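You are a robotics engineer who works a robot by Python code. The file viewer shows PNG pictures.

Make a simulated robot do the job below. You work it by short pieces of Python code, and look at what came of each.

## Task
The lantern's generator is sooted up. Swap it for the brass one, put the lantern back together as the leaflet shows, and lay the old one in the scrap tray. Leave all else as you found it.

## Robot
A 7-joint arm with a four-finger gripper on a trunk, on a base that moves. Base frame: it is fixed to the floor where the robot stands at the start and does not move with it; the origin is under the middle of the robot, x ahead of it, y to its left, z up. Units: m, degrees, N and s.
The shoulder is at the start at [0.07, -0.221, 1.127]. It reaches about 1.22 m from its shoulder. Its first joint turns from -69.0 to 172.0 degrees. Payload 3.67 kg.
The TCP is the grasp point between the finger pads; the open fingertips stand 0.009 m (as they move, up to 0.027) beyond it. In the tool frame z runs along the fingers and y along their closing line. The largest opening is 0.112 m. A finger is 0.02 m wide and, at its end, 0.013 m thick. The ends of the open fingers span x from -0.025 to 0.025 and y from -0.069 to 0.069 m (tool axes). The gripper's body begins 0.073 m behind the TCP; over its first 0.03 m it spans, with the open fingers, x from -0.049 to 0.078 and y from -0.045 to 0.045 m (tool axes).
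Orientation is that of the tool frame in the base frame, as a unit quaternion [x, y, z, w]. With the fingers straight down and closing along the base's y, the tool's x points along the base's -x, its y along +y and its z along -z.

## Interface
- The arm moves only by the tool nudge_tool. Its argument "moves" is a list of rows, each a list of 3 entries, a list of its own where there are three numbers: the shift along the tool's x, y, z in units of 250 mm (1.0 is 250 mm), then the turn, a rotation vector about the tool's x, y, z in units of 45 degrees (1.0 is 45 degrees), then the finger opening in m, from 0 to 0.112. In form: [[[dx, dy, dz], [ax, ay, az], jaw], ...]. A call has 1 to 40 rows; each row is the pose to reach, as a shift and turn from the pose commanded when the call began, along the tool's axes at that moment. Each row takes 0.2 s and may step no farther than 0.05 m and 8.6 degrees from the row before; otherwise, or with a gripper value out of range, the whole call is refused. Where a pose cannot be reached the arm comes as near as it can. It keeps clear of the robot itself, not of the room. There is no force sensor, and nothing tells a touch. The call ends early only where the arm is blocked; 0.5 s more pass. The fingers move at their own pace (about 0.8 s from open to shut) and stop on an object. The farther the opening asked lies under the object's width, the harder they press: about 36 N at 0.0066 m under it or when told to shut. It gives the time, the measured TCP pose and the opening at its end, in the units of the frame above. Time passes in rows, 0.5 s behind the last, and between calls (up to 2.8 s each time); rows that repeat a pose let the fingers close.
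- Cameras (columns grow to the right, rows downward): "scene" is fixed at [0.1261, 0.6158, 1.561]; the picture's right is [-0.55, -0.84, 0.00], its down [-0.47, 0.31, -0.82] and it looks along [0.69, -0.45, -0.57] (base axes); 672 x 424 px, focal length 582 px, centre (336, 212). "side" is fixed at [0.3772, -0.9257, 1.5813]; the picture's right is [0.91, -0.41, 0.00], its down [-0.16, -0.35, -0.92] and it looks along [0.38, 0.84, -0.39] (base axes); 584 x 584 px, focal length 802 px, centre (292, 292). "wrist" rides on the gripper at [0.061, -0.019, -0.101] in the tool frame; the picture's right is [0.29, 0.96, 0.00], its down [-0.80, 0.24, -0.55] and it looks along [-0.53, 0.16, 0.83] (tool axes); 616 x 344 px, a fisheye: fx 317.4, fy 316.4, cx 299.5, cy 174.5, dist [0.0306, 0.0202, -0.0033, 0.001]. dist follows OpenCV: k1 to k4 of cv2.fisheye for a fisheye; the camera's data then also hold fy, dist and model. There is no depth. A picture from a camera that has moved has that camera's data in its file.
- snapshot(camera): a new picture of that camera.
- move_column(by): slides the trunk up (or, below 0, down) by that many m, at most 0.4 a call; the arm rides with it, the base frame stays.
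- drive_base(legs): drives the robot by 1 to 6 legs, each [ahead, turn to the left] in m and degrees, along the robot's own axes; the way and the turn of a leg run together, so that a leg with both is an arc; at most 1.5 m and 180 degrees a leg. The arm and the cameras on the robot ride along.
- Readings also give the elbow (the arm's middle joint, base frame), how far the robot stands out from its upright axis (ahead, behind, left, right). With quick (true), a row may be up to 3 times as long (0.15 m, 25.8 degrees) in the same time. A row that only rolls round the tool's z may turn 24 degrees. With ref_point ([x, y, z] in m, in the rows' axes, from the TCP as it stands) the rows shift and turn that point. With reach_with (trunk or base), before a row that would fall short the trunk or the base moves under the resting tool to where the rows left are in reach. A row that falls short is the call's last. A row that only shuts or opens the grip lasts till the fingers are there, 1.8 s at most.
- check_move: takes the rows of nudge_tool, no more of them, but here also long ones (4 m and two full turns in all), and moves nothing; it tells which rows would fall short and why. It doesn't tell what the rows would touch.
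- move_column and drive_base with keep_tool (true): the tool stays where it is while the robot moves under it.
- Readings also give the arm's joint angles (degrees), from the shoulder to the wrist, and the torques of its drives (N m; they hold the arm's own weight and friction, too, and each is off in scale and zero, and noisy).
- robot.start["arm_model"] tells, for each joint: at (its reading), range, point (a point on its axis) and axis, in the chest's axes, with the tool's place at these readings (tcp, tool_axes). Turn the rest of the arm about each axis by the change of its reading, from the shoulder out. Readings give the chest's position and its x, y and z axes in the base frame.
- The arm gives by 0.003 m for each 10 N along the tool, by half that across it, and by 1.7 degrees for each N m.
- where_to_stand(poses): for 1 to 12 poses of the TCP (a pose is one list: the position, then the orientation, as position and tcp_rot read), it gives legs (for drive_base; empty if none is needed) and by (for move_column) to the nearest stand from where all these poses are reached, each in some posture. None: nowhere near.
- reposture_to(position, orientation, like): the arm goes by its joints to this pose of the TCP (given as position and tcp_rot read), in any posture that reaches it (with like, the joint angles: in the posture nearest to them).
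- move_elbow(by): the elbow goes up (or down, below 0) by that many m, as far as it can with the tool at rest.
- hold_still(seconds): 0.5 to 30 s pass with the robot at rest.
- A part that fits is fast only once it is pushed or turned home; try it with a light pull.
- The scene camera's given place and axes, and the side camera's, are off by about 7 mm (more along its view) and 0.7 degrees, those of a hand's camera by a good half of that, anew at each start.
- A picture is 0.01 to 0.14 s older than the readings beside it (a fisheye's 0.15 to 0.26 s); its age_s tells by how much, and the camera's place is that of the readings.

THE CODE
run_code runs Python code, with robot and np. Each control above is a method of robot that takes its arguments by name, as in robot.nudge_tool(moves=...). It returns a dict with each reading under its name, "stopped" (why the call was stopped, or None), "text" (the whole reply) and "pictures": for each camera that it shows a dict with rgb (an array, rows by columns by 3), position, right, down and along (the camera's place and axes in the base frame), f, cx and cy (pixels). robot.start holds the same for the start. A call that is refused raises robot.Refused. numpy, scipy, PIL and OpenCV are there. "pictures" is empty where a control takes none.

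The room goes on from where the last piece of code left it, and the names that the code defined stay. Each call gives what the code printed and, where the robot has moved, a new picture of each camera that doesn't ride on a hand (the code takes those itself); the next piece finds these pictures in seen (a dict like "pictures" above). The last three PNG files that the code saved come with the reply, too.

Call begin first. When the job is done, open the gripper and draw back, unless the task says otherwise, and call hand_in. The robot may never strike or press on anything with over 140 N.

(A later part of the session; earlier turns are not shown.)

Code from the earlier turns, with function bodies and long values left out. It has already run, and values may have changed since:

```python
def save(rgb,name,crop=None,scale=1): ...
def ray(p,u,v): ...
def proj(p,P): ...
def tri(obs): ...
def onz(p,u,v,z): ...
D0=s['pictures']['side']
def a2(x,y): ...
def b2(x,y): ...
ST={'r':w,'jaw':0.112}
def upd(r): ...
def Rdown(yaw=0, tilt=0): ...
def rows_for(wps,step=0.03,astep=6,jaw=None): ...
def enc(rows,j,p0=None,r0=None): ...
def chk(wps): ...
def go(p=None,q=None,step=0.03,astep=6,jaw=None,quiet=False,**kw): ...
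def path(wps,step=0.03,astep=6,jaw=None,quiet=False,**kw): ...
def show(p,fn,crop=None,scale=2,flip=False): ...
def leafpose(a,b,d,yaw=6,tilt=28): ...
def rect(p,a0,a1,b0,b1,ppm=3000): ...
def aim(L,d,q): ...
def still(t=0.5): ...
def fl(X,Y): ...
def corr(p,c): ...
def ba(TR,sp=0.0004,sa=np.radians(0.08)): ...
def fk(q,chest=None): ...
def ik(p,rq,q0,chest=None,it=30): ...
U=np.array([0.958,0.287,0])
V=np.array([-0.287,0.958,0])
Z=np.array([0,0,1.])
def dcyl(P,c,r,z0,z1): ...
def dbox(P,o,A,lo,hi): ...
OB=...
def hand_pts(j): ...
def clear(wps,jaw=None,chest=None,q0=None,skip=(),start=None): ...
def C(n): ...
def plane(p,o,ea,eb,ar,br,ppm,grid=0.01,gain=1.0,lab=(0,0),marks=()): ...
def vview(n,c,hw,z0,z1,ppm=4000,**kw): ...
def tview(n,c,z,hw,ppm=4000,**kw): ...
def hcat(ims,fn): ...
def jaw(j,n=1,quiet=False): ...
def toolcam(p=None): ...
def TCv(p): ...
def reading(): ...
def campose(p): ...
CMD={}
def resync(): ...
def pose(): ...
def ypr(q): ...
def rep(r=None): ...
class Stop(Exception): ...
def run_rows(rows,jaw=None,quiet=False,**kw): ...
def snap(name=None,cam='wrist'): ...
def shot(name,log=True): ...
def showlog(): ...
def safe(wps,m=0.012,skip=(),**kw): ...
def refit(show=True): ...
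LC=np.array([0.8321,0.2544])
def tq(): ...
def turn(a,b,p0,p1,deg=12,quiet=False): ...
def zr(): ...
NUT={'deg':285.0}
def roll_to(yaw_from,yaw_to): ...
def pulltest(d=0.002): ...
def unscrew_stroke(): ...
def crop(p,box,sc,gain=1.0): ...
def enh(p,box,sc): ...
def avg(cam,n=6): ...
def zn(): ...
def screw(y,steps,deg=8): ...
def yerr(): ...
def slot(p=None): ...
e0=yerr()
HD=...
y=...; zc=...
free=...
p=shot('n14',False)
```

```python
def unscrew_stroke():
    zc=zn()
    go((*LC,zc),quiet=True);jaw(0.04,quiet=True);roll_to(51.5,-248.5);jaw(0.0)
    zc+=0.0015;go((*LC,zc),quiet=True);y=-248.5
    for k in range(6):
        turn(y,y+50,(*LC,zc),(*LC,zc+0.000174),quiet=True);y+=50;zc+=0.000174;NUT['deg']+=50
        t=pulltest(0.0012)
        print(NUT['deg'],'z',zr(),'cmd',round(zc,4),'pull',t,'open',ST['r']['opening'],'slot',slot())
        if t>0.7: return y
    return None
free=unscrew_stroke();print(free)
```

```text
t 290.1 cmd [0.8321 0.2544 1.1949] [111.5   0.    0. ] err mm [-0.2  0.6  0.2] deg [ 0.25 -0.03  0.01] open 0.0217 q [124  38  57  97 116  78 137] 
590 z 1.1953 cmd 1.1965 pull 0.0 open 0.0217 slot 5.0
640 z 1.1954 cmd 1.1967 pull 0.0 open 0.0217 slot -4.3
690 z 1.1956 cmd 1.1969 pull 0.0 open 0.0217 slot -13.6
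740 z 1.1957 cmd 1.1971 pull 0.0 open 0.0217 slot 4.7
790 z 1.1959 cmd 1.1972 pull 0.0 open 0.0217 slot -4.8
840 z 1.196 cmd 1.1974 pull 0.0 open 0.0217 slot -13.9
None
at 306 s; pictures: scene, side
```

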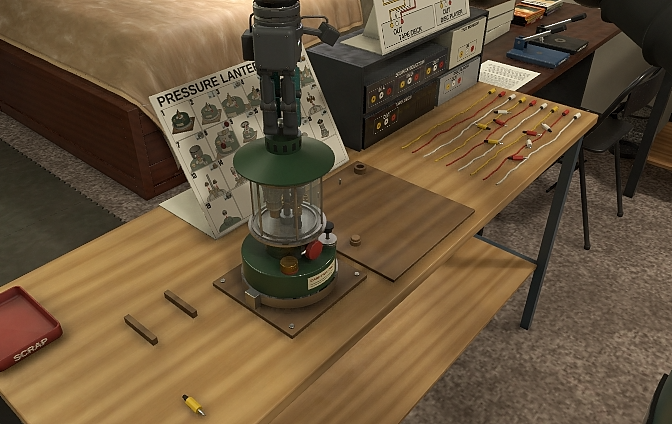

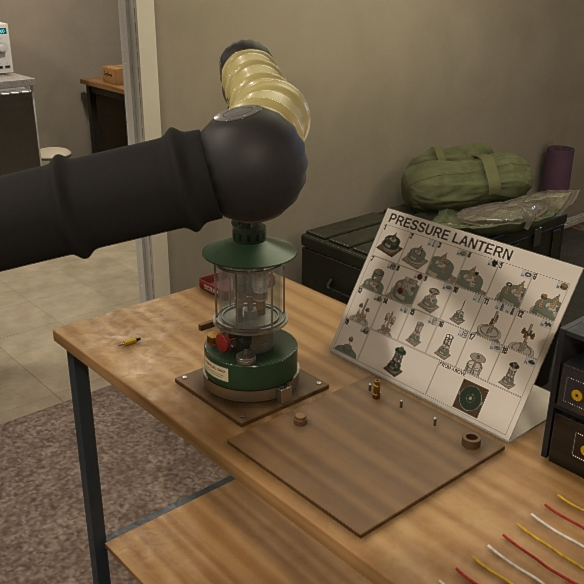

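```python
def zn(): return 1.193+NUT['deg']/360*0.001
for _ in range(2):
    free=unscrew_stroke();print(free)
    if free is not None: break
```

```text
t 311.8 cmd [0.8321 0.2544 1.1953] [111.5   0.    0. ] err mm [-1.  -0.8  0.6] deg [-0.19 -0.28  0.01] open 0.0226 q [124  38  58  97 115  78 137] 
890 z 1.1965 cmd 1.197 pull 0.0 open 0.0226 slot 4.7
940 z 1.1966 cmd 1.1972 pull 0.0 open 0.0222 slot -4.5
990 z 1.1968 cmd 1.1974 pull 0.0 open 0.0222 slot -13.3
1040 z 1.1969 cmd 1.1975 pull 0.0 open 0.0222 slot 5.0
1090 z 1.196 cmd 1.1977 pull 0.0 open 0.0222 slot -4.4
1140 z 1.1962 cmd 1.1979 pull 0.0 open 0.0222 slot -13.8
None
t 333.1 cmd [0.8321 0.2544 1.1962] [111.5   0.    0. ] err mm [ 0.6 -0.5 -0.8] deg [-0.03 -0.25  0.1 ] open 0.0218 q [124  38  58  96 115  78 137] 
1190 z 1.1956 cmd 1.1978 pull 0.0 open 0.0218 slot 4.8
1240 z 1.1966 cmd 1.198 pull 0.0 open 0.0218 slot -4.3
1290 z 1.1968 cmd 1.1982 pull 0.0 open 0.0218 slot -14.5
1340 z 1.197 cmd 1.1984 pull 0.0 open 0.0218 slot 4.8
1390 z 1.1976 cmd 1.1985 pull 0.0 open 0.0218 slot -4.1
1440 z 1.1977 cmd 1.1987 pull 0.0 open 0.0218 slot -13.8
None
at 348 s; pictures: scene, side
```

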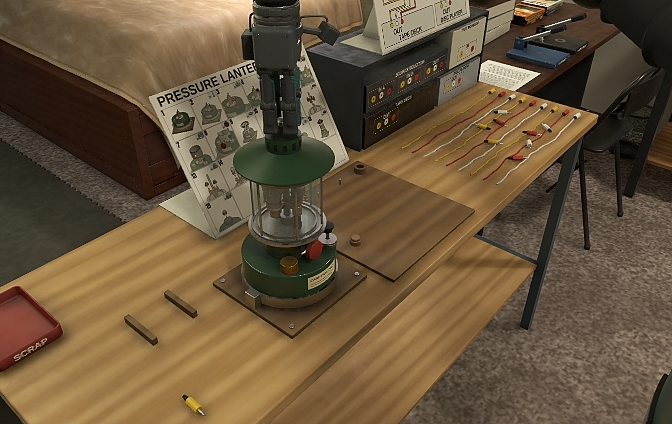

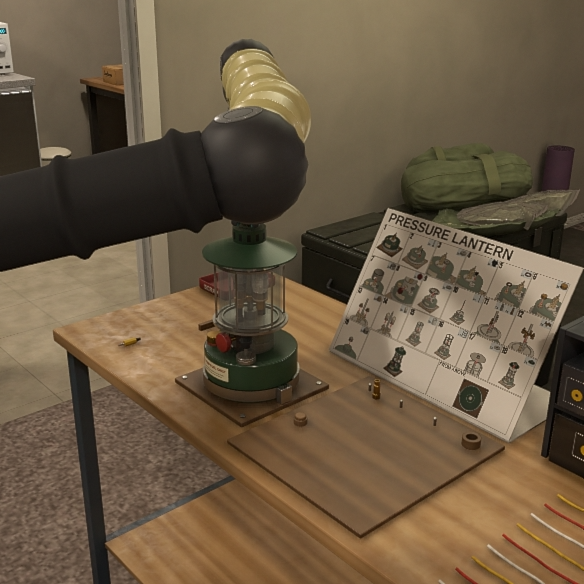

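```python
for _ in range(2):
    free=unscrew_stroke();print(free)
    if free is not None: break
p=shot('n15',False);show(p,'a.png',flip=True)
hcat([crop(D0,(225,200,275,255),10,1.2),crop(avg('side'),(225,200,275,255),10,1.2)],'b.png')
```

```text
t 354.5 cmd [0.8321 0.2544 1.197 ] [111.5   0.    0. ] err mm [0.  1.  0.8] deg [ 0.19 -0.13  0.42] open 0.0217 q [124  38  58  96 115  79 137] 
1490 z 1.1987 cmd 1.1987 pull 1.8 open 0.0217 slot 4.5
-198.5
at 358 s; pictures: scene, side, a.png, b.png
```

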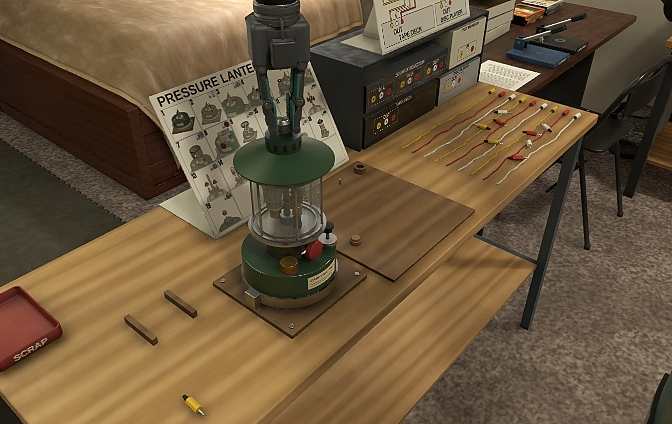

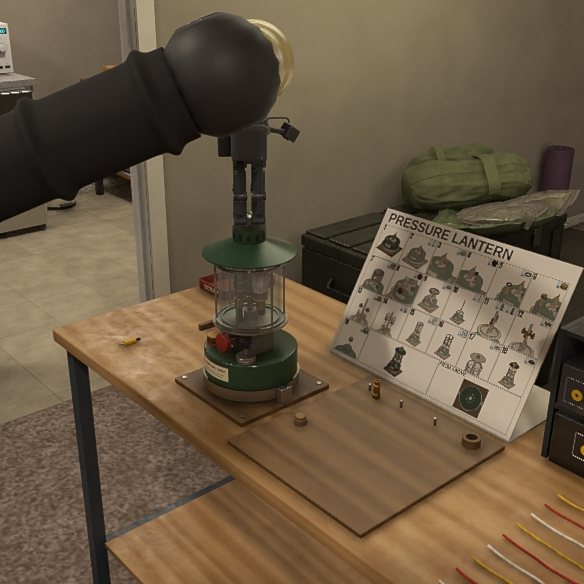

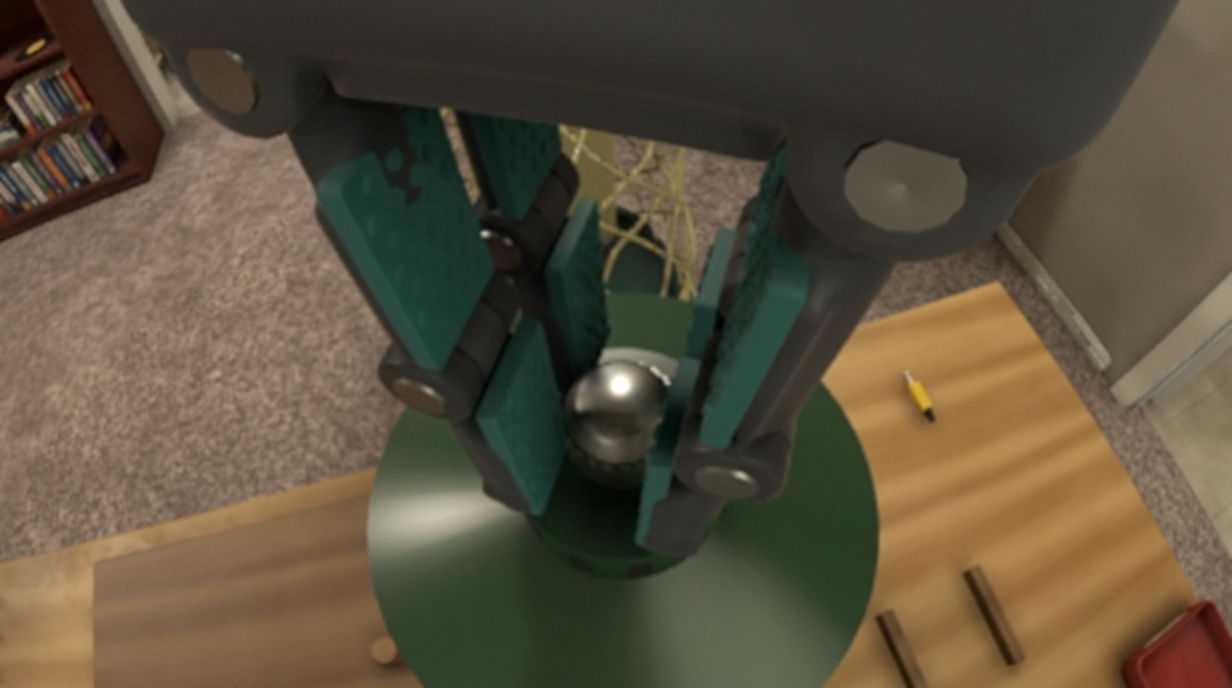

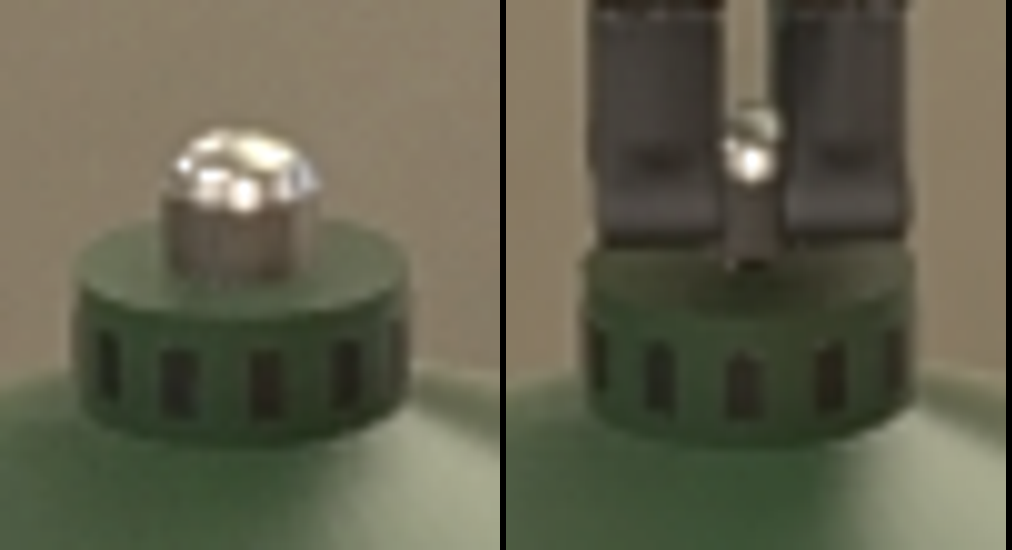

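```python
def W(u,v,z): return np.array([*LC,0])+u*U+v*V+z*Z
def err(): return reading()[0]-CMD['p']
def feel(dirv,dist,step=0.0007,lim=0.0013,verbose=True,axis=None):
    # creep along dirv; stop when the measured motion lags the commanded by more than lim (noise redraws are filtered out)
    dirv=np.array(dirv,float);dirv/=np.linalg.norm(dirv);n=int(round(dist/step));lag=0;log=[]
    def both(): return reading()[0],campose(robot.snapshot(camera='wrist')['pictures']['wrist'])[0]
    a=reading()[0]
    for i in range(n):
        go(pose()[0]+dirv*step,quiet=True);b=reading()[0];d=b-a;a=b
        m=d@dirv;side=np.linalg.norm(d-m*dirv)
        log.append(round(m*1e3,1) if side<0.0004 else (round(m*1e3,1),round(side*1e3,1)))
        lag=max(0,lag+np.clip(step-m,-step,step)-0.15*step)
        if lag>lim: break
    if verbose: print('feel',[x if isinstance(x,tuple) else float(x) for x in log].__repr__().replace('np.float64',''),'lag',round(lag*1e3,1));rep()
    return lag>lim
feel(Z,0.008,step=0.001)
go((*LC,1.25),step=0.015);y=-198.5
p=shot('n16');show(p,'a.png',flip=True)
NUTP=W(0.075,-0.375,0)
safe([((*NUTP[:2],1.25),Rdown(-163.5)),((*NUTP[:2],0.92),Rdown(-163.5))],step=0.03)
p=shot('n17');show(p,'b.png',flip=True)
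```

```text
feel [((1.5), (0.7)), 0.1, ((3.1), (1.1)), 0.2, ((1.3), (1.4)), 0.3, ((1.1), (1.3)), 0.5] lag 0.8
t 361.6 cmd [0.8321 0.2544 1.2067] [161.5   0.    0. ] err mm [-0.1 -0.1  0. ] deg [ 0.11 -0.02 -0.03] open 0.0217 q [120  39  64  96 113  82  88] 
t 362.7 cmd [0.8321 0.2544 1.25  ] [161.5   0.    0. ] err mm [ 0.7 -0.4  2.4] deg [ 0.11 -0.02 -0.03] open 0.0217 q [122  39  66  94 114  86  87] 
clear {'hand:top': 0.032, 'hand:table': 0.027} ikerr 0.0 q [ 98.  56.  60.  74. 102.  69.  18.] elbow [ 0.62 -0.31  1.31]
t 368.5 cmd [ 1.0116 -0.0833  0.92  ] [-163.5    0.     0. ] err mm [ 1.9 -1.6  2.4] deg [ 0.02 -0.11 -0.17] open 0.0217 q [100  56  59  74 102  69  17]
at 369 s; pictures: scene, side, a.png, b.png
```

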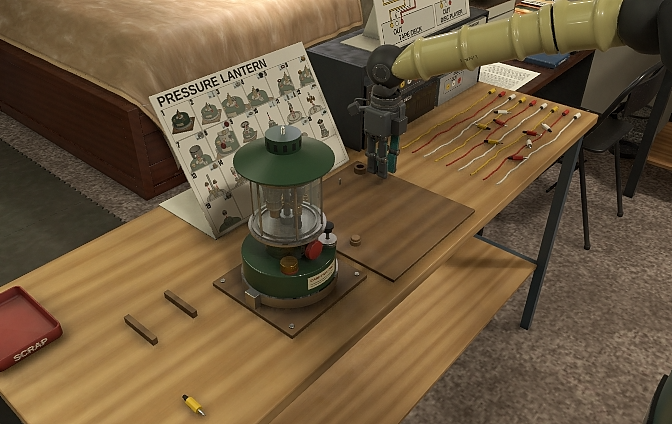

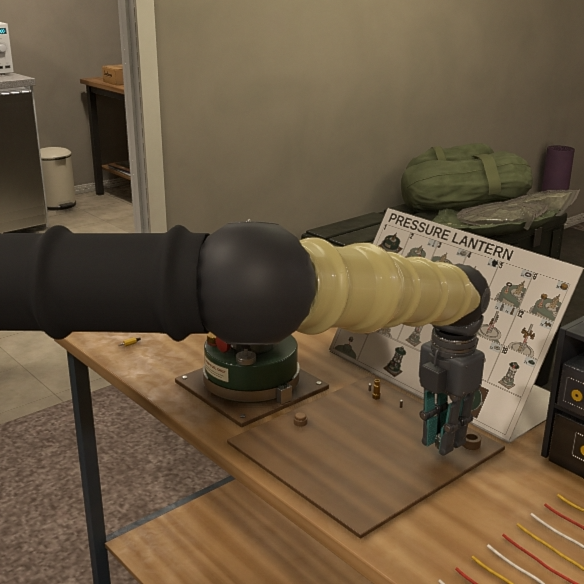

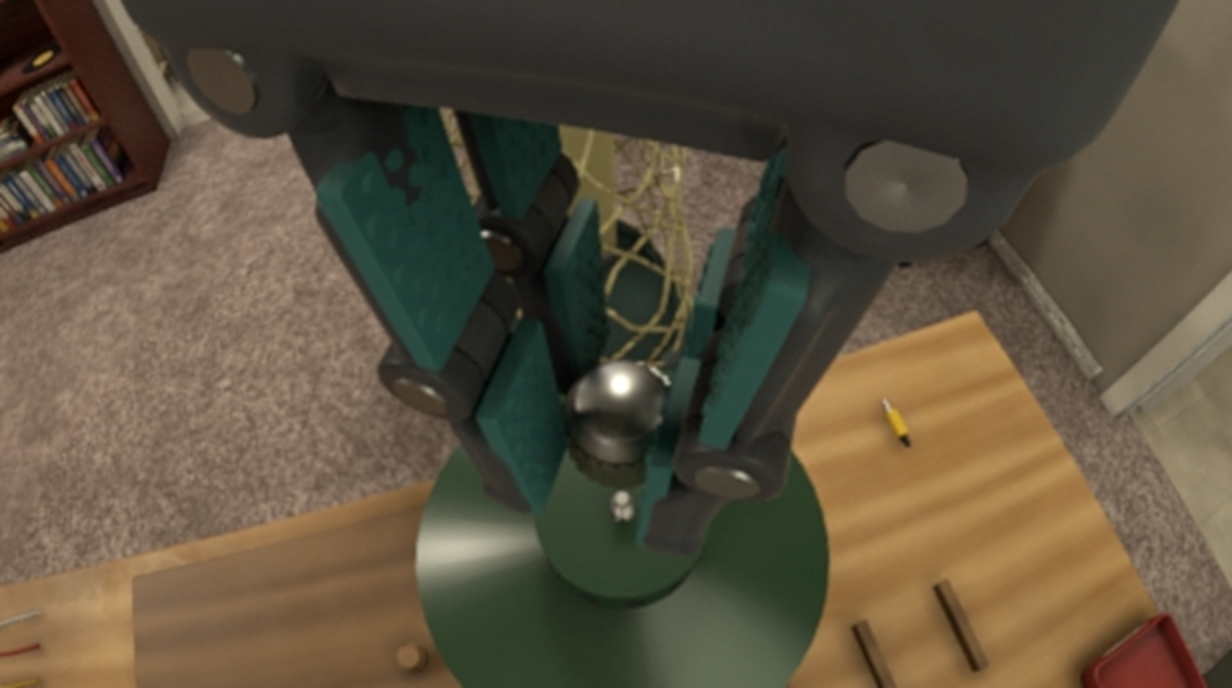

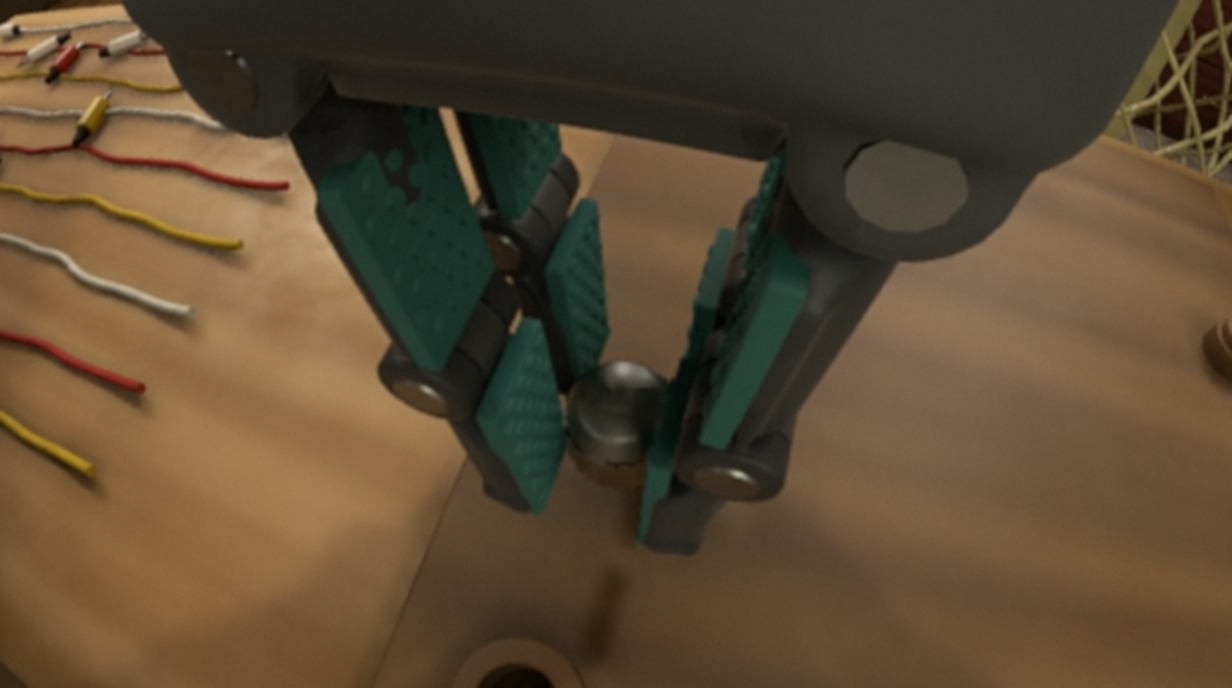

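```python
showlog()
def feel(dirv,dist,step=0.001,nstuck=3,verbose=True,settle=1):
    # creep along dirv; stop after nstuck steps in a row without measured motion
    dirv=np.array(dirv,float);dirv/=np.linalg.norm(dirv);n=int(round(dist/step));log=[];st=0
    a=reading()[0]
    for i in range(n):
        pr=(pose()[0]+dirv*step,pose()[1])
        run_rows([pr]*(1+settle),quiet=True);b=reading()[0];d=b-a;a=b
        m=d@dirv;side=np.linalg.norm(d-m*dirv)
        log.append('%.1f'%(m*1e3)+('' if side<0.0004 else '*'))
        st=st+1 if (abs(m)<0.2*step and side<0.0004) else 0
        if st>=nstuck: break
    if verbose: print('feel',' '.join(log),'STUCK' if st>=nstuck else 'free');rep()
    return st>=nstuck
go((*NUTP[:2],0.901),step=0.008)
hit=feel(-Z,0.014);print(tq())
```

```text
[0.8321 0.2544 1.25  ] [ 0.8 -0.3  2. ] [0.5 0.3 2.6] [ 0.11 -0.02 -0.03] [0.12 0.   0.11]
[ 1.0116 -0.0833  0.92  ] [ 2.2 -1.5  2.2] [ 1.1 -2.1  1.8] [ 0.13 -0.1  -0.17] [ 0.1  -0.   -0.16]
t 370.0 cmd [ 1.0116 -0.0833  0.901 ] [-163.5    0.     0. ] err mm [ 3.  -0.2  0.2] deg [ 0.11  0.02 -0.17] open 0.0217 q [ 98  55  58  73 103  68  17] 
feel 0.7* 1.2* 0.0* 0.4 0.0 0.0 0.0 STUCK
t 373.7 cmd [ 1.0116 -0.0833  0.894 ] [-163.5    0.     0. ] err mm [ 2.4 -0.3  4.9] deg [ 0.02 -0.11 -0.17] open 0.0217 q [ 98  55  58  73 102  67  17] 
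[29.58 -6.88  8.31 -0.39  0.81 -0.72  0.23]
at 374 s; pictures: scene, side
```

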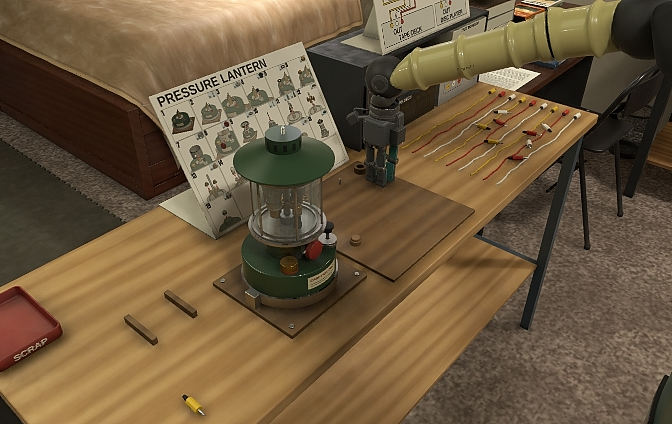

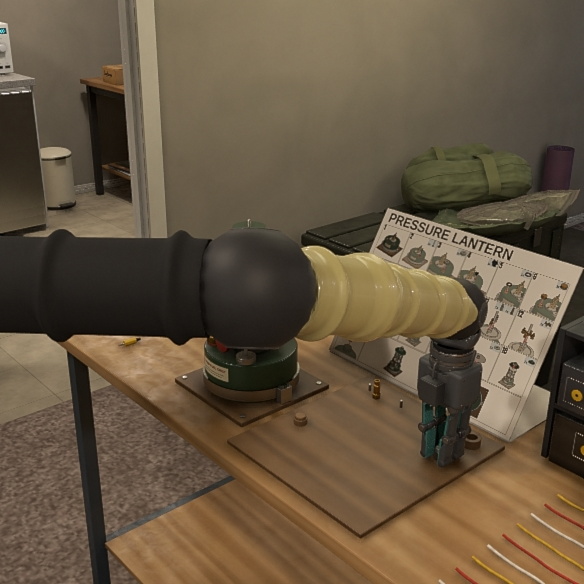

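```python
go((*NUTP[:2],0.897),quiet=True);jaw(0.03,quiet=True);jaw(0.045,quiet=True)
NUTG=(np.array([*NUTP[:2],0.8975]),-163.5)
go((*NUTP[:2],0.94),step=0.012);p=shot('n18');show(p,'a.png',flip=True)
safe([((*NUTP[:2],1.23),Rdown(-163.5)),((*LC,1.23),Rdown(-73.5))],jaw=0.08);shot('h2')
go((*LC,1.168),step=0.012);shot('h3');jaw(0.0);showlog()
hit=feel(Z,0.008,nstuck=4);print(tq())
```

```text
t 376.7 cmd [ 1.0116 -0.0833  0.94  ] [-163.5    0.     0. ] err mm [0.1 0.6 0.8] deg [ 0.13 -0.1  -0.06] open 0.045 q [101  56  58  75 103  70  18] 
clear {'hand:top': 0.023} ikerr 0.0 q [116.  41.  73.  95. 109.  89. -35.] elbow [ 0.65 -0.19  1.45]
t 382.8 cmd [0.8321 0.2544 1.23  ] [-73.5   0.    0. ] err mm [ 0.7 -1.9  1.3] deg [-0.11 -0.34  0.17] open 0.0803 q [115  41  74  95 109  89 -35] 
t 384.8 cmd [0.8321 0.2544 1.168 ] [-73.5   0.    0. ] err mm [ 0.3 -2.4 -0.3] deg [-0.14 -0.18  0.17] open 0.0803 q [112  42  72  97 106  85 -34] 
t 386.4 cmd [0.8321 0.2544 1.168 ] [-73.5   0.    0. ] err mm [-0.1 -1.8  0.6] deg [ 0.09 -0.07 -0.08] open 0.0518 q [112  42  72  97 106  85 -34] 
[0.8321 0.2544 1.25  ] [ 0.8 -0.3  2. ] [0.5 0.3 2.6] [ 0.11 -0.02 -0.03] [0.12 0.   0.11]
[ 1.0116 -0.0833  0.92  ] [ 2.2 -1.5  2.2] [ 1.1 -2.1  1.8] [ 0.13 -0.1  -0.17] [ 0.1  -0.   -0.16]
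[ 1.0116 -0.0833  0.94  ] [0.4 0.3 0.3] [-0.  -0.1  0. ] [ 0.11  0.02 -0.17] [ 0.15  0.1  -0.01]
[0.8321 0.2544 1.23  ] [ 0.7 -1.5  1.2] [ 0.1 -2.2  1.9] [-0.05 -0.25  0.17] [-0.04 -0.25  0.14]
[0.8321 0.2544 1.168 ] [ 0.2 -2.4 -0.1] [-0.8 -2.6  0.8] [-0.05 -0.25  0.17] [-0.04 -0.23  0.07]
feel 0.0 0.9 1.8* 0.4 1.4* 0.5 0.0* 1.4* free
t 391.0 cmd [0.8321 0.2544 1.176 ] [-73.5   0.    0. ] err mm [ 0.5 -0.5 -1. ] deg [ 0.09 -0.07 -0.08] open 0.0518 q [112  42  73  97 106  86 -34] 
[35.87 -8.84 14.01 -5.56  0.71 -1.12 -0.11]
at 391 s; pictures: scene, side, a.png
```

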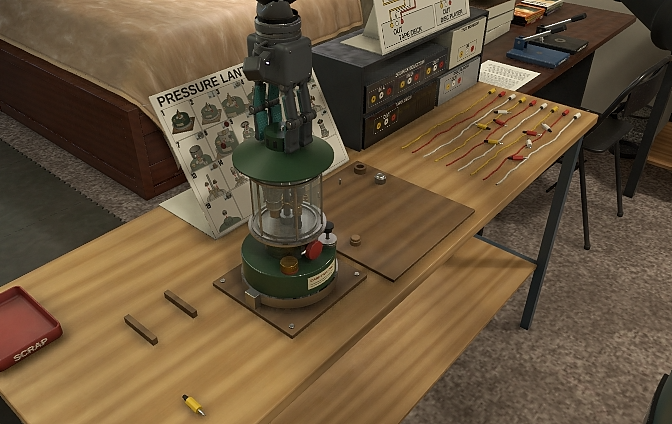

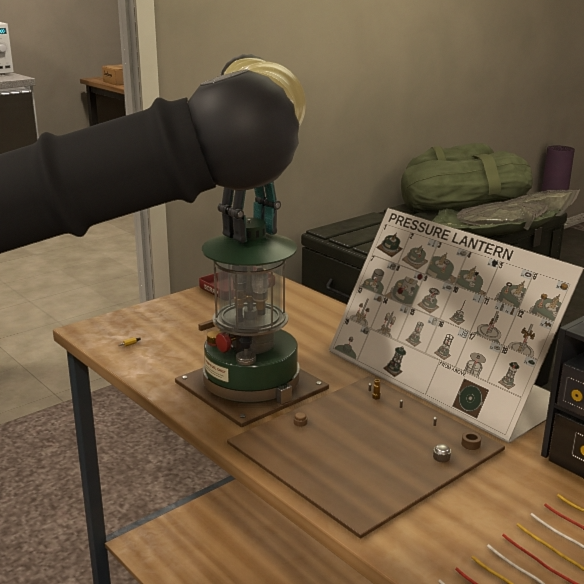

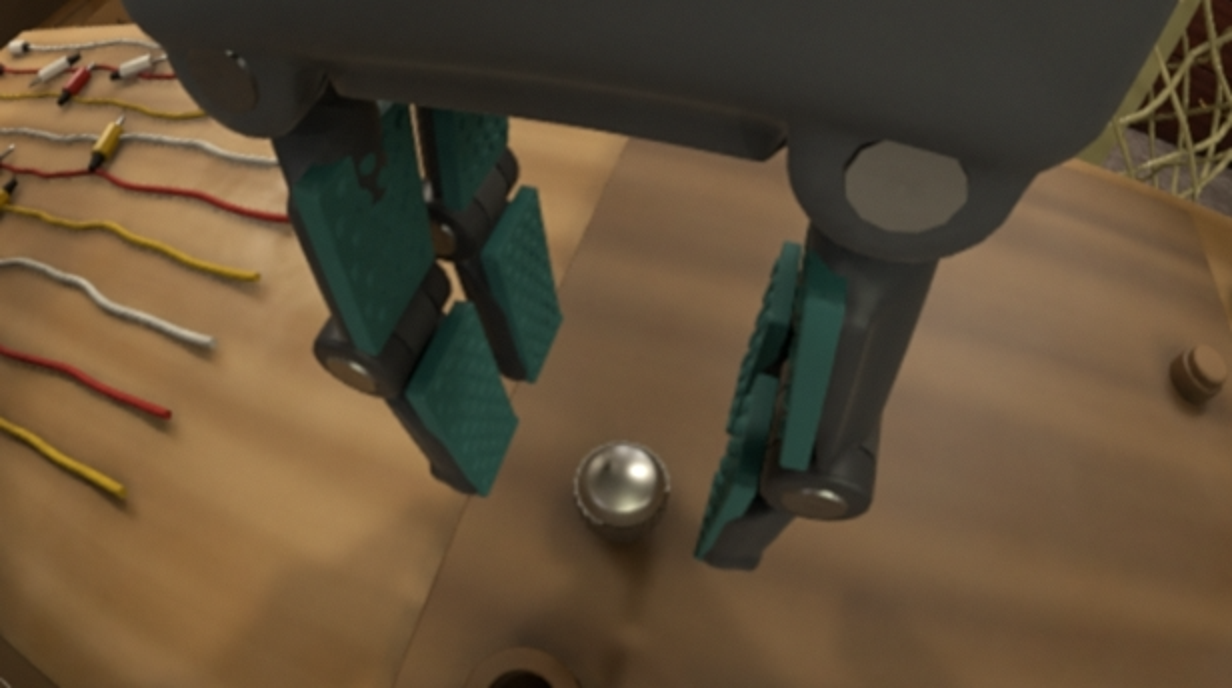

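```python
for z in [1.185,1.2,1.22,1.25,1.28]:
    go((*LC,z),step=0.006)
p=shot('h4');show(p,'a.png',flip=True)
hcat([crop(avg('scene'),(215,30,355,260),5,1.2),crop(avg('side'),(185,130,315,350),5,1.2)],'b.png')
```

```text
t 391.8 cmd [0.8321 0.2544 1.185 ] [-73.5   0.    0. ] err mm [0.3 0.3 0.3] deg [ 0.09 -0.07 -0.08] open 0.0518 q [113  41  73  97 107  86 -34] 
t 392.9 cmd [0.8321 0.2544 1.2   ] [-73.5   0.    0. ] err mm [ 0.6 -0.3  1.1] deg [ 0.09 -0.07 -0.08] open 0.0518 q [114  41  73  96 107  87 -35] 
t 394.0 cmd [0.8321 0.2544 1.22  ] [-73.5   0.    0. ] err mm [-0.2 -2.   1.9] deg [ 0.09 -0.07 -0.08] open 0.0518 q [115  41  74  96 108  89 -35] 
t 395.5 cmd [0.8321 0.2544 1.25  ] [-73.5   0.    0. ] err mm [-1.4 -1.2  0.4] deg [ 0.09 -0.07 -0.08] open 0.0518 q [117  41  74  94 110  91 -36] 
t 397.1 cmd [0.8321 0.2544 1.28  ] [-73.5   0.    0. ] err mm [-2.1 -0.8  1. ] deg [ 0.09 -0.07 -0.08] open 0.0518 q [118  40  76  93 111  93 -36]
at 398 s; pictures: scene, side, a.png, b.png
```

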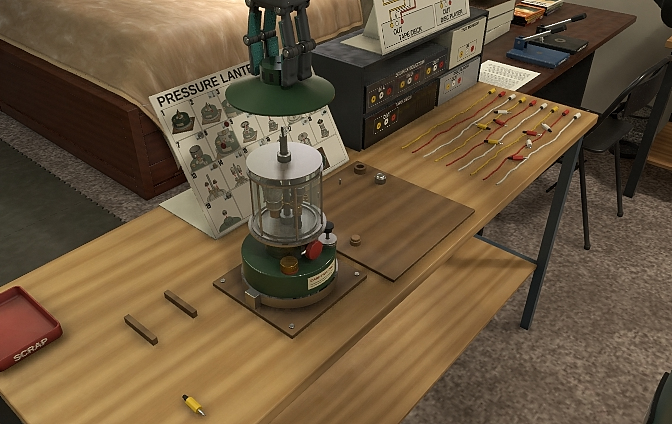

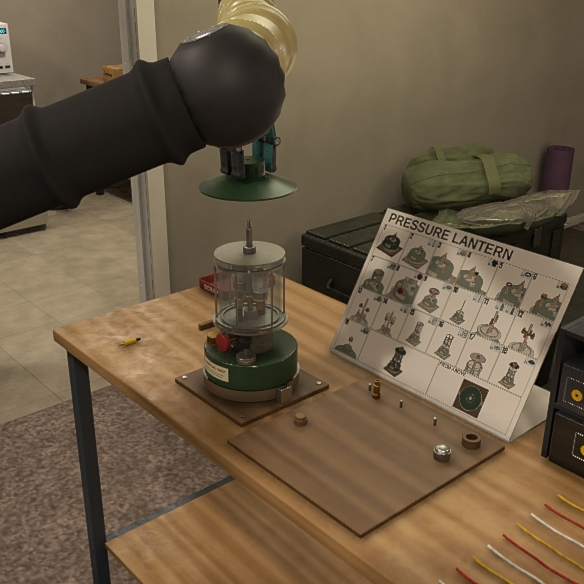

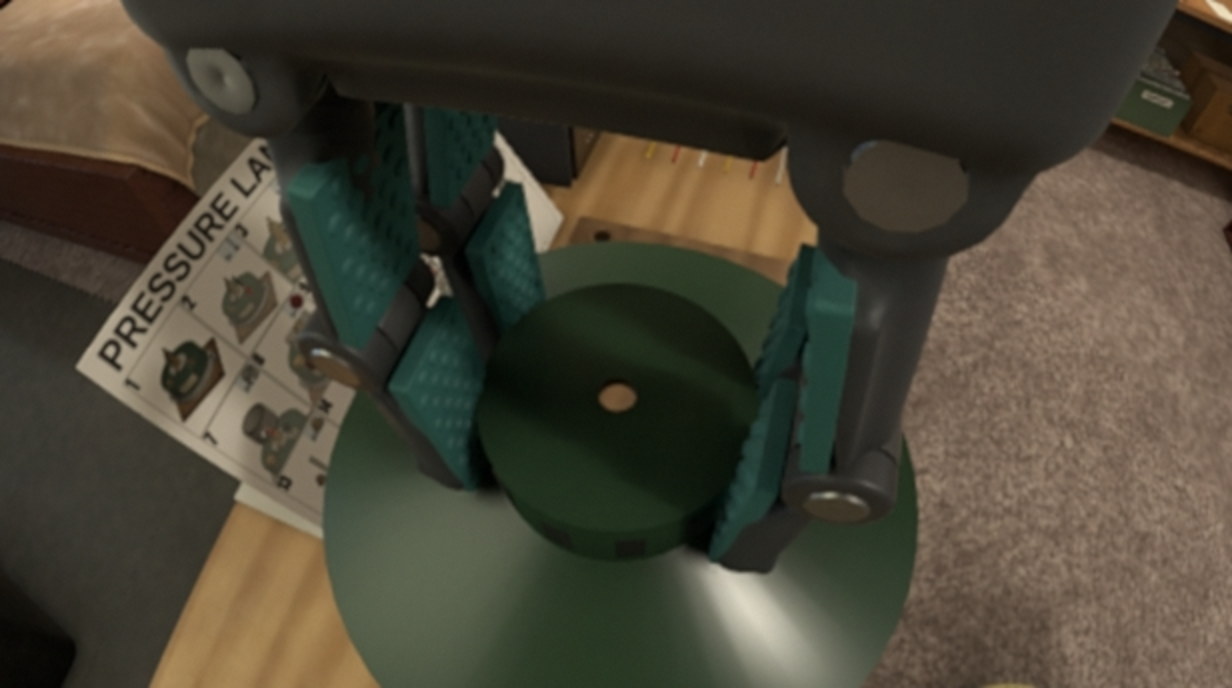

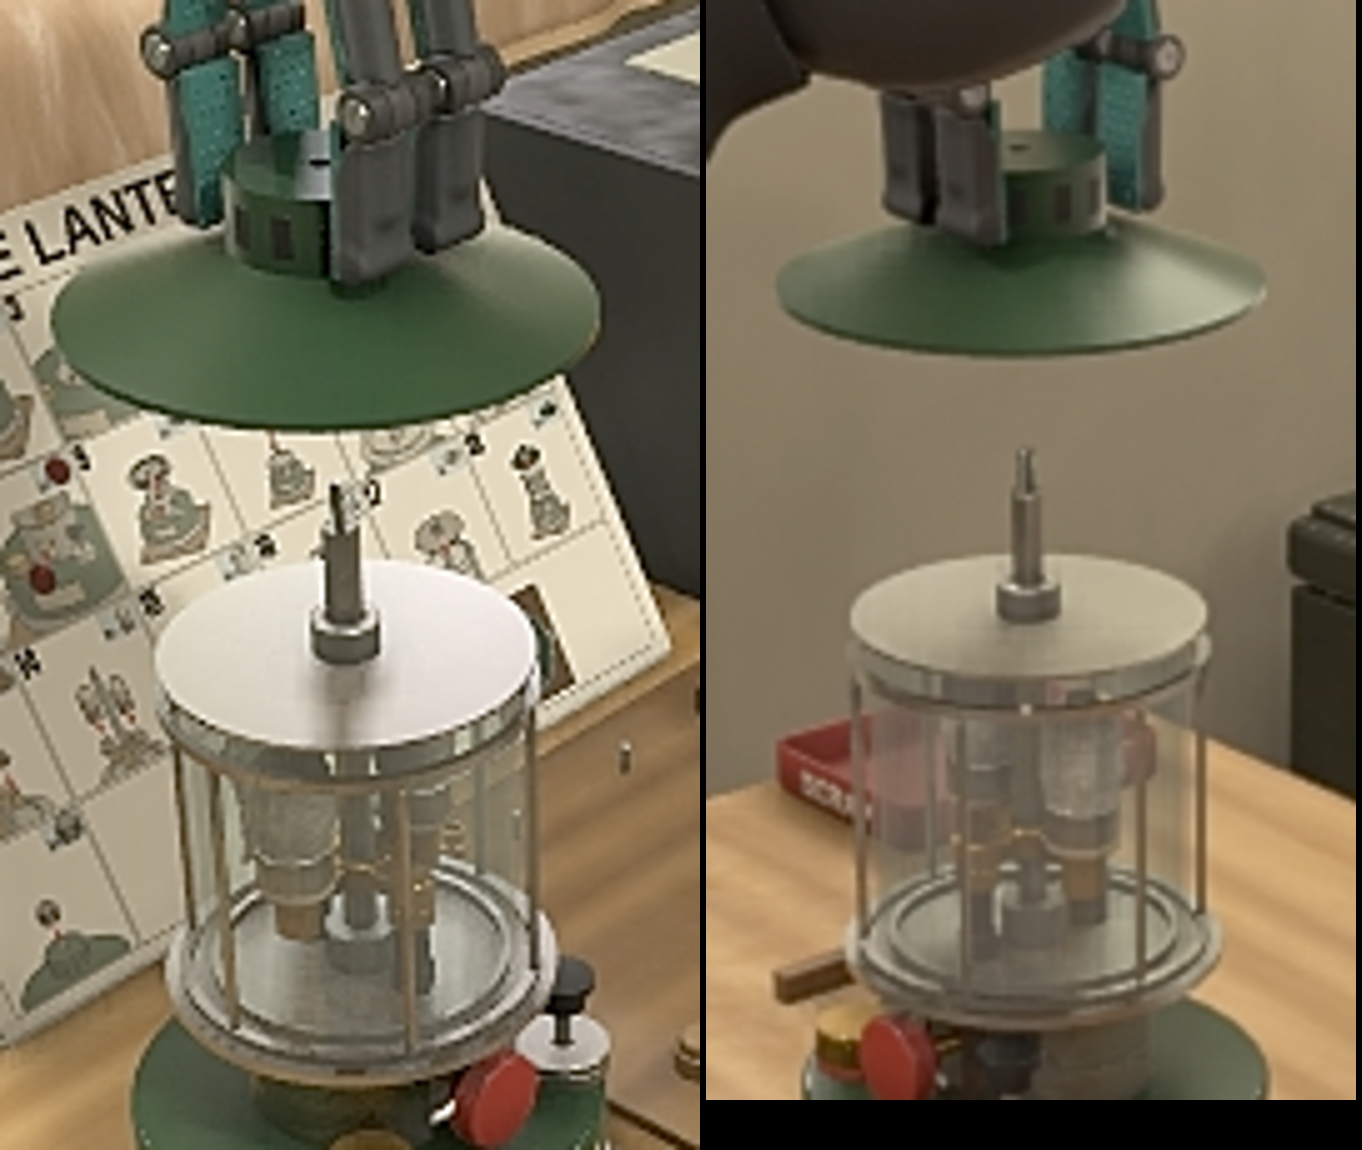

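```python
OB.pop('hood');OB['globe']=lambda P:dcyl(P,LC,0.063,0.9,1.125);OB['top']=lambda P:dcyl(P,LC,0.008,1.1,1.178)
HP=W(0.025,0.345,0)
wp=[((*HP[:2],1.28),Rdown(-73.5)),((*HP[:2],1.1),Rdown(-73.5)),((*HP[:2],0.925),Rdown(-73.5))]
clear(wp);chk(wp)
safe(wp[:2]);print(ST['r']['elbow']);clear(wp[2:])
```

```text
clear {'hand:table': 0.032} ikerr 0.0 q [ 94.   5.  68.  72. 101.  71. -23.] elbow [0.67 0.14 1.3 ]
every row is in reach
clear {} ikerr 0.0 q [104.   7.  73.  74. 108.  80. -23.] elbow [0.67 0.12 1.39]
t 401.6 cmd [0.757  0.5921 1.1   ] [-73.5   0.    0. ] err mm [-0.   0.2 -0.1] deg [ 0.09 -0.07 -0.08] open 0.0518 q [104   7  73  74 108  80 -23] 
[0.6655, 0.1246, 1.3976]
clear {'hand:table': 0.032} ikerr 0.0 q [ 94.   5.  67.  72. 102.  70. -23.] elbow [0.67 0.14 1.3 ]
at 402 s; pictures: scene, side
```

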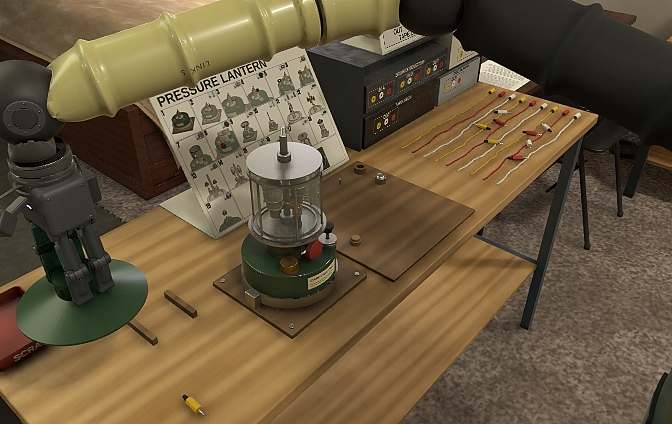

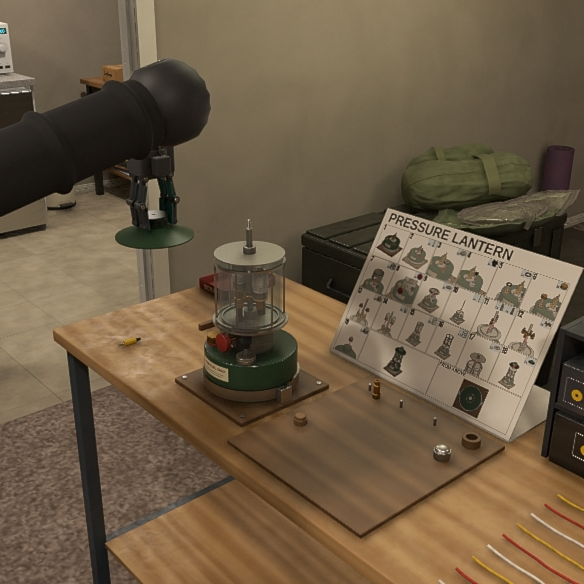

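```python
go((*HP[:2],0.96),step=0.025);go((*HP[:2],0.93),step=0.01)
hit=feel(-Z,0.018)
```

```text
t 403.3 cmd [0.757  0.5921 0.96  ] [-73.5   0.    0. ] err mm [ 0.5 -0.9  0.2] deg [ 0.09 -0.07 -0.08] open 0.0518 q [ 97   6  68  73 103  72 -22] 
t 404.3 cmd [0.757  0.5921 0.93  ] [-73.5   0.    0. ] err mm [-1.1 -1.9  0.9] deg [ 0.09 -0.07 -0.08] open 0.0518 q [ 95   5  67  72 102  70 -22] 
feel 1.0* 0.3* 1.6* 0.9* 1.6* 0.5* 0.8* 2.4 0.0 1.4* -0.6* 0.8* 1.9* 1.1* 0.2* 2.2* -0.1* 1.9* free
t 413.8 cmd [0.757  0.5921 0.912 ] [-73.5   0.    0. ] err mm [-0.  -0.4  1. ] deg [ 0.09 -0.07 -0.08] open 0.0518 q [ 94   4  67  72 101  70 -22]
at 414 s; pictures: scene, side
```

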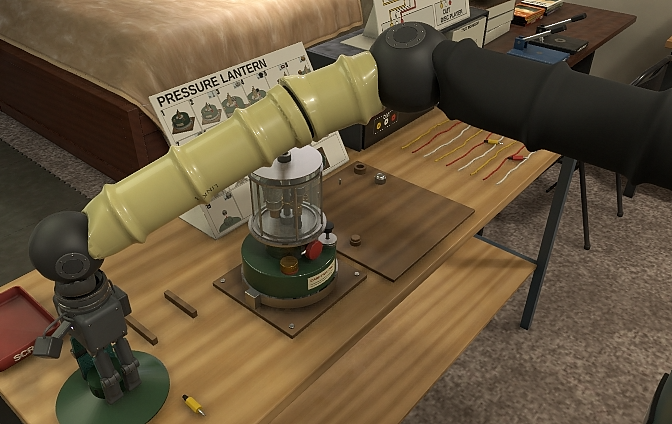

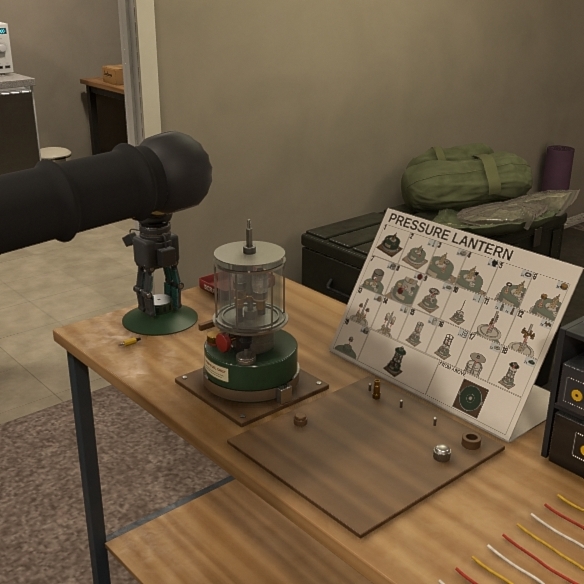

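```python
hit=feel(-Z,0.012);print(tq())
hcat([crop(avg('scene'),(30,300,230,424),5,1.2)],'b.png')
```

```text
feel 0.5* 0.5* 0.6* 0.1 0.1 0.0 STUCK
t 417.7 cmd [0.757  0.5921 0.906 ] [-73.5   0.    0. ] err mm [0.1 0.2 5.2] deg [ 0.12 -0.23  0.01] open 0.0518 q [ 94   5  67  72 101  69 -22] 
[35.38 -1.47  6.07  1.44  1.04 -0.72  0.21]
at 418 s; pictures: scene, side, b.png
```

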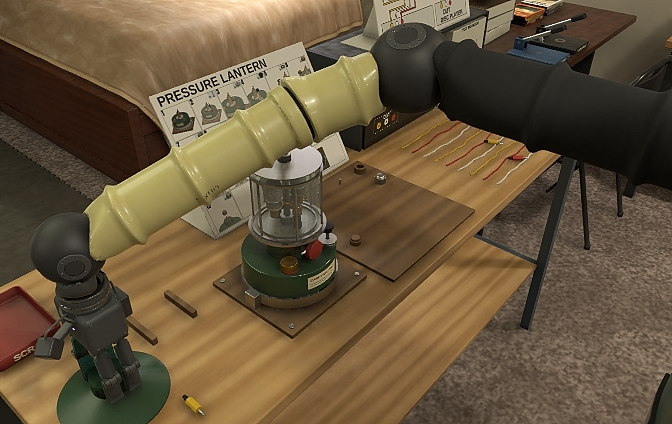

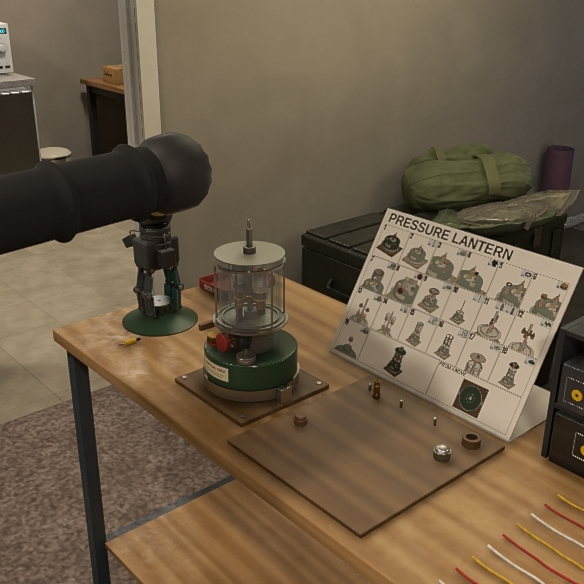

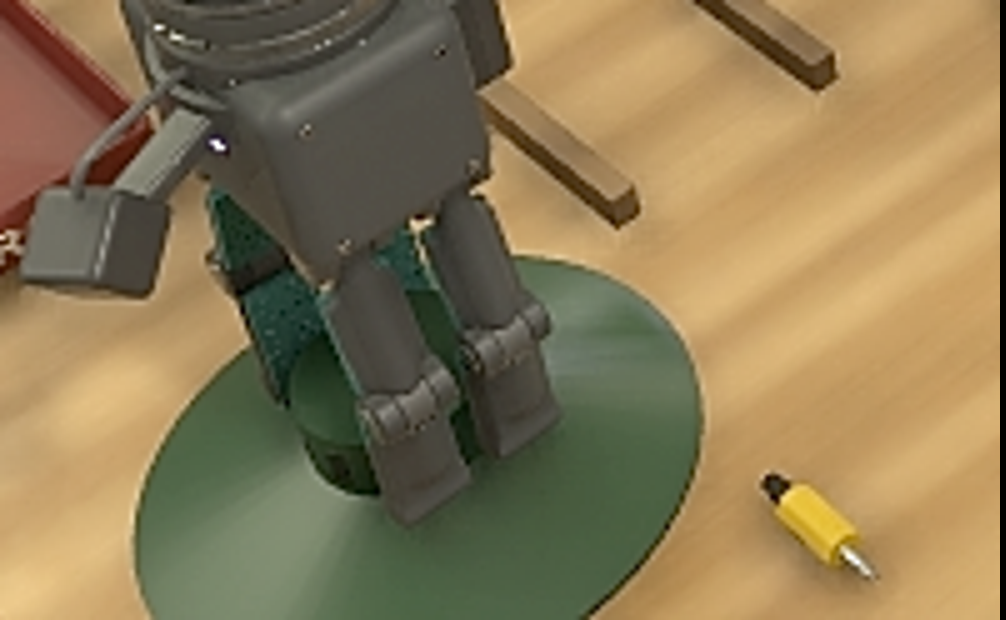

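```python
go((*HP[:2],0.9095),quiet=True);jaw(0.062,quiet=True);jaw(0.08,quiet=True)
HOODG=(np.array([*HP[:2],0.910]),-73.5)
go((*HP[:2],0.97),step=0.015);p=shot('h5');show(p,'a.png',flip=True)
OB['hoodT']=lambda P:np.minimum(dcyl(P,HP,0.08,0.86,0.885),dcyl(P,HP,0.03,0.86,0.91))
safe([((*HP[:2],1.26),Rdown(-60)),((0.74,0.33,1.26),Rdown(-30,15)),aim((*LC,1.135),0.22,Rdown(-20,42))],jaw=0.112);shot('s0')
safe([aim((*LC,1.135),0.22,Rdown(10,46)),aim((*LC,1.13),0.21,Rdown(45,55))]);shot('s1')
hcat([vview(n,LC,0.075,1.08,1.185,5000,gain=1.2) for n in['s0','s1']],'b.png')
```

```text
t 421.2 cmd [0.757  0.5921 0.97  ] [-73.5   0.    0. ] err mm [-1.8 -0.2  0.9] deg [ 0.05 -0.32  0.01] open 0.0801 q [ 97   6  68  74 103  72 -22] 
clear {'hand:globe': 0.047} ikerr 0.0 q [120.  33.  62. 123.  72.  92. -54.] elbow [ 0.64 -0.13  1.49]
t 427.0 cmd [0.7363 0.272  1.1615] [-20. -42.   0.] err mm [ 1.1 -1.  -1.1] deg [-0.11 -0.11 -0.02] open 0.1119 q [120  33  62 123  71  93 -54] 
clear {'hand:globe': 0.028} ikerr 0.0 q [ 124.   67.   49.  132.   43.   37. -114.] elbow [ 0.53 -0.4   1.38]
t 430.6 cmd [0.779  0.1806 1.1338] [ 45. -55.  -0.] err mm [ 0.8 -0.9 -0.1] deg [ 0.22 -0.26 -0.11] open 0.1119 q [ 124   67   49  132   42   36 -114] 
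s0 right [-0.1796 -0.9837] az -10.3 D 0.2122 camz 1.1985
s1 right [ 0.8112 -0.5848] az 54.2 D 0.2126 camz 1.1466
at 431 s; pictures: scene, side, a.png, b.png
```

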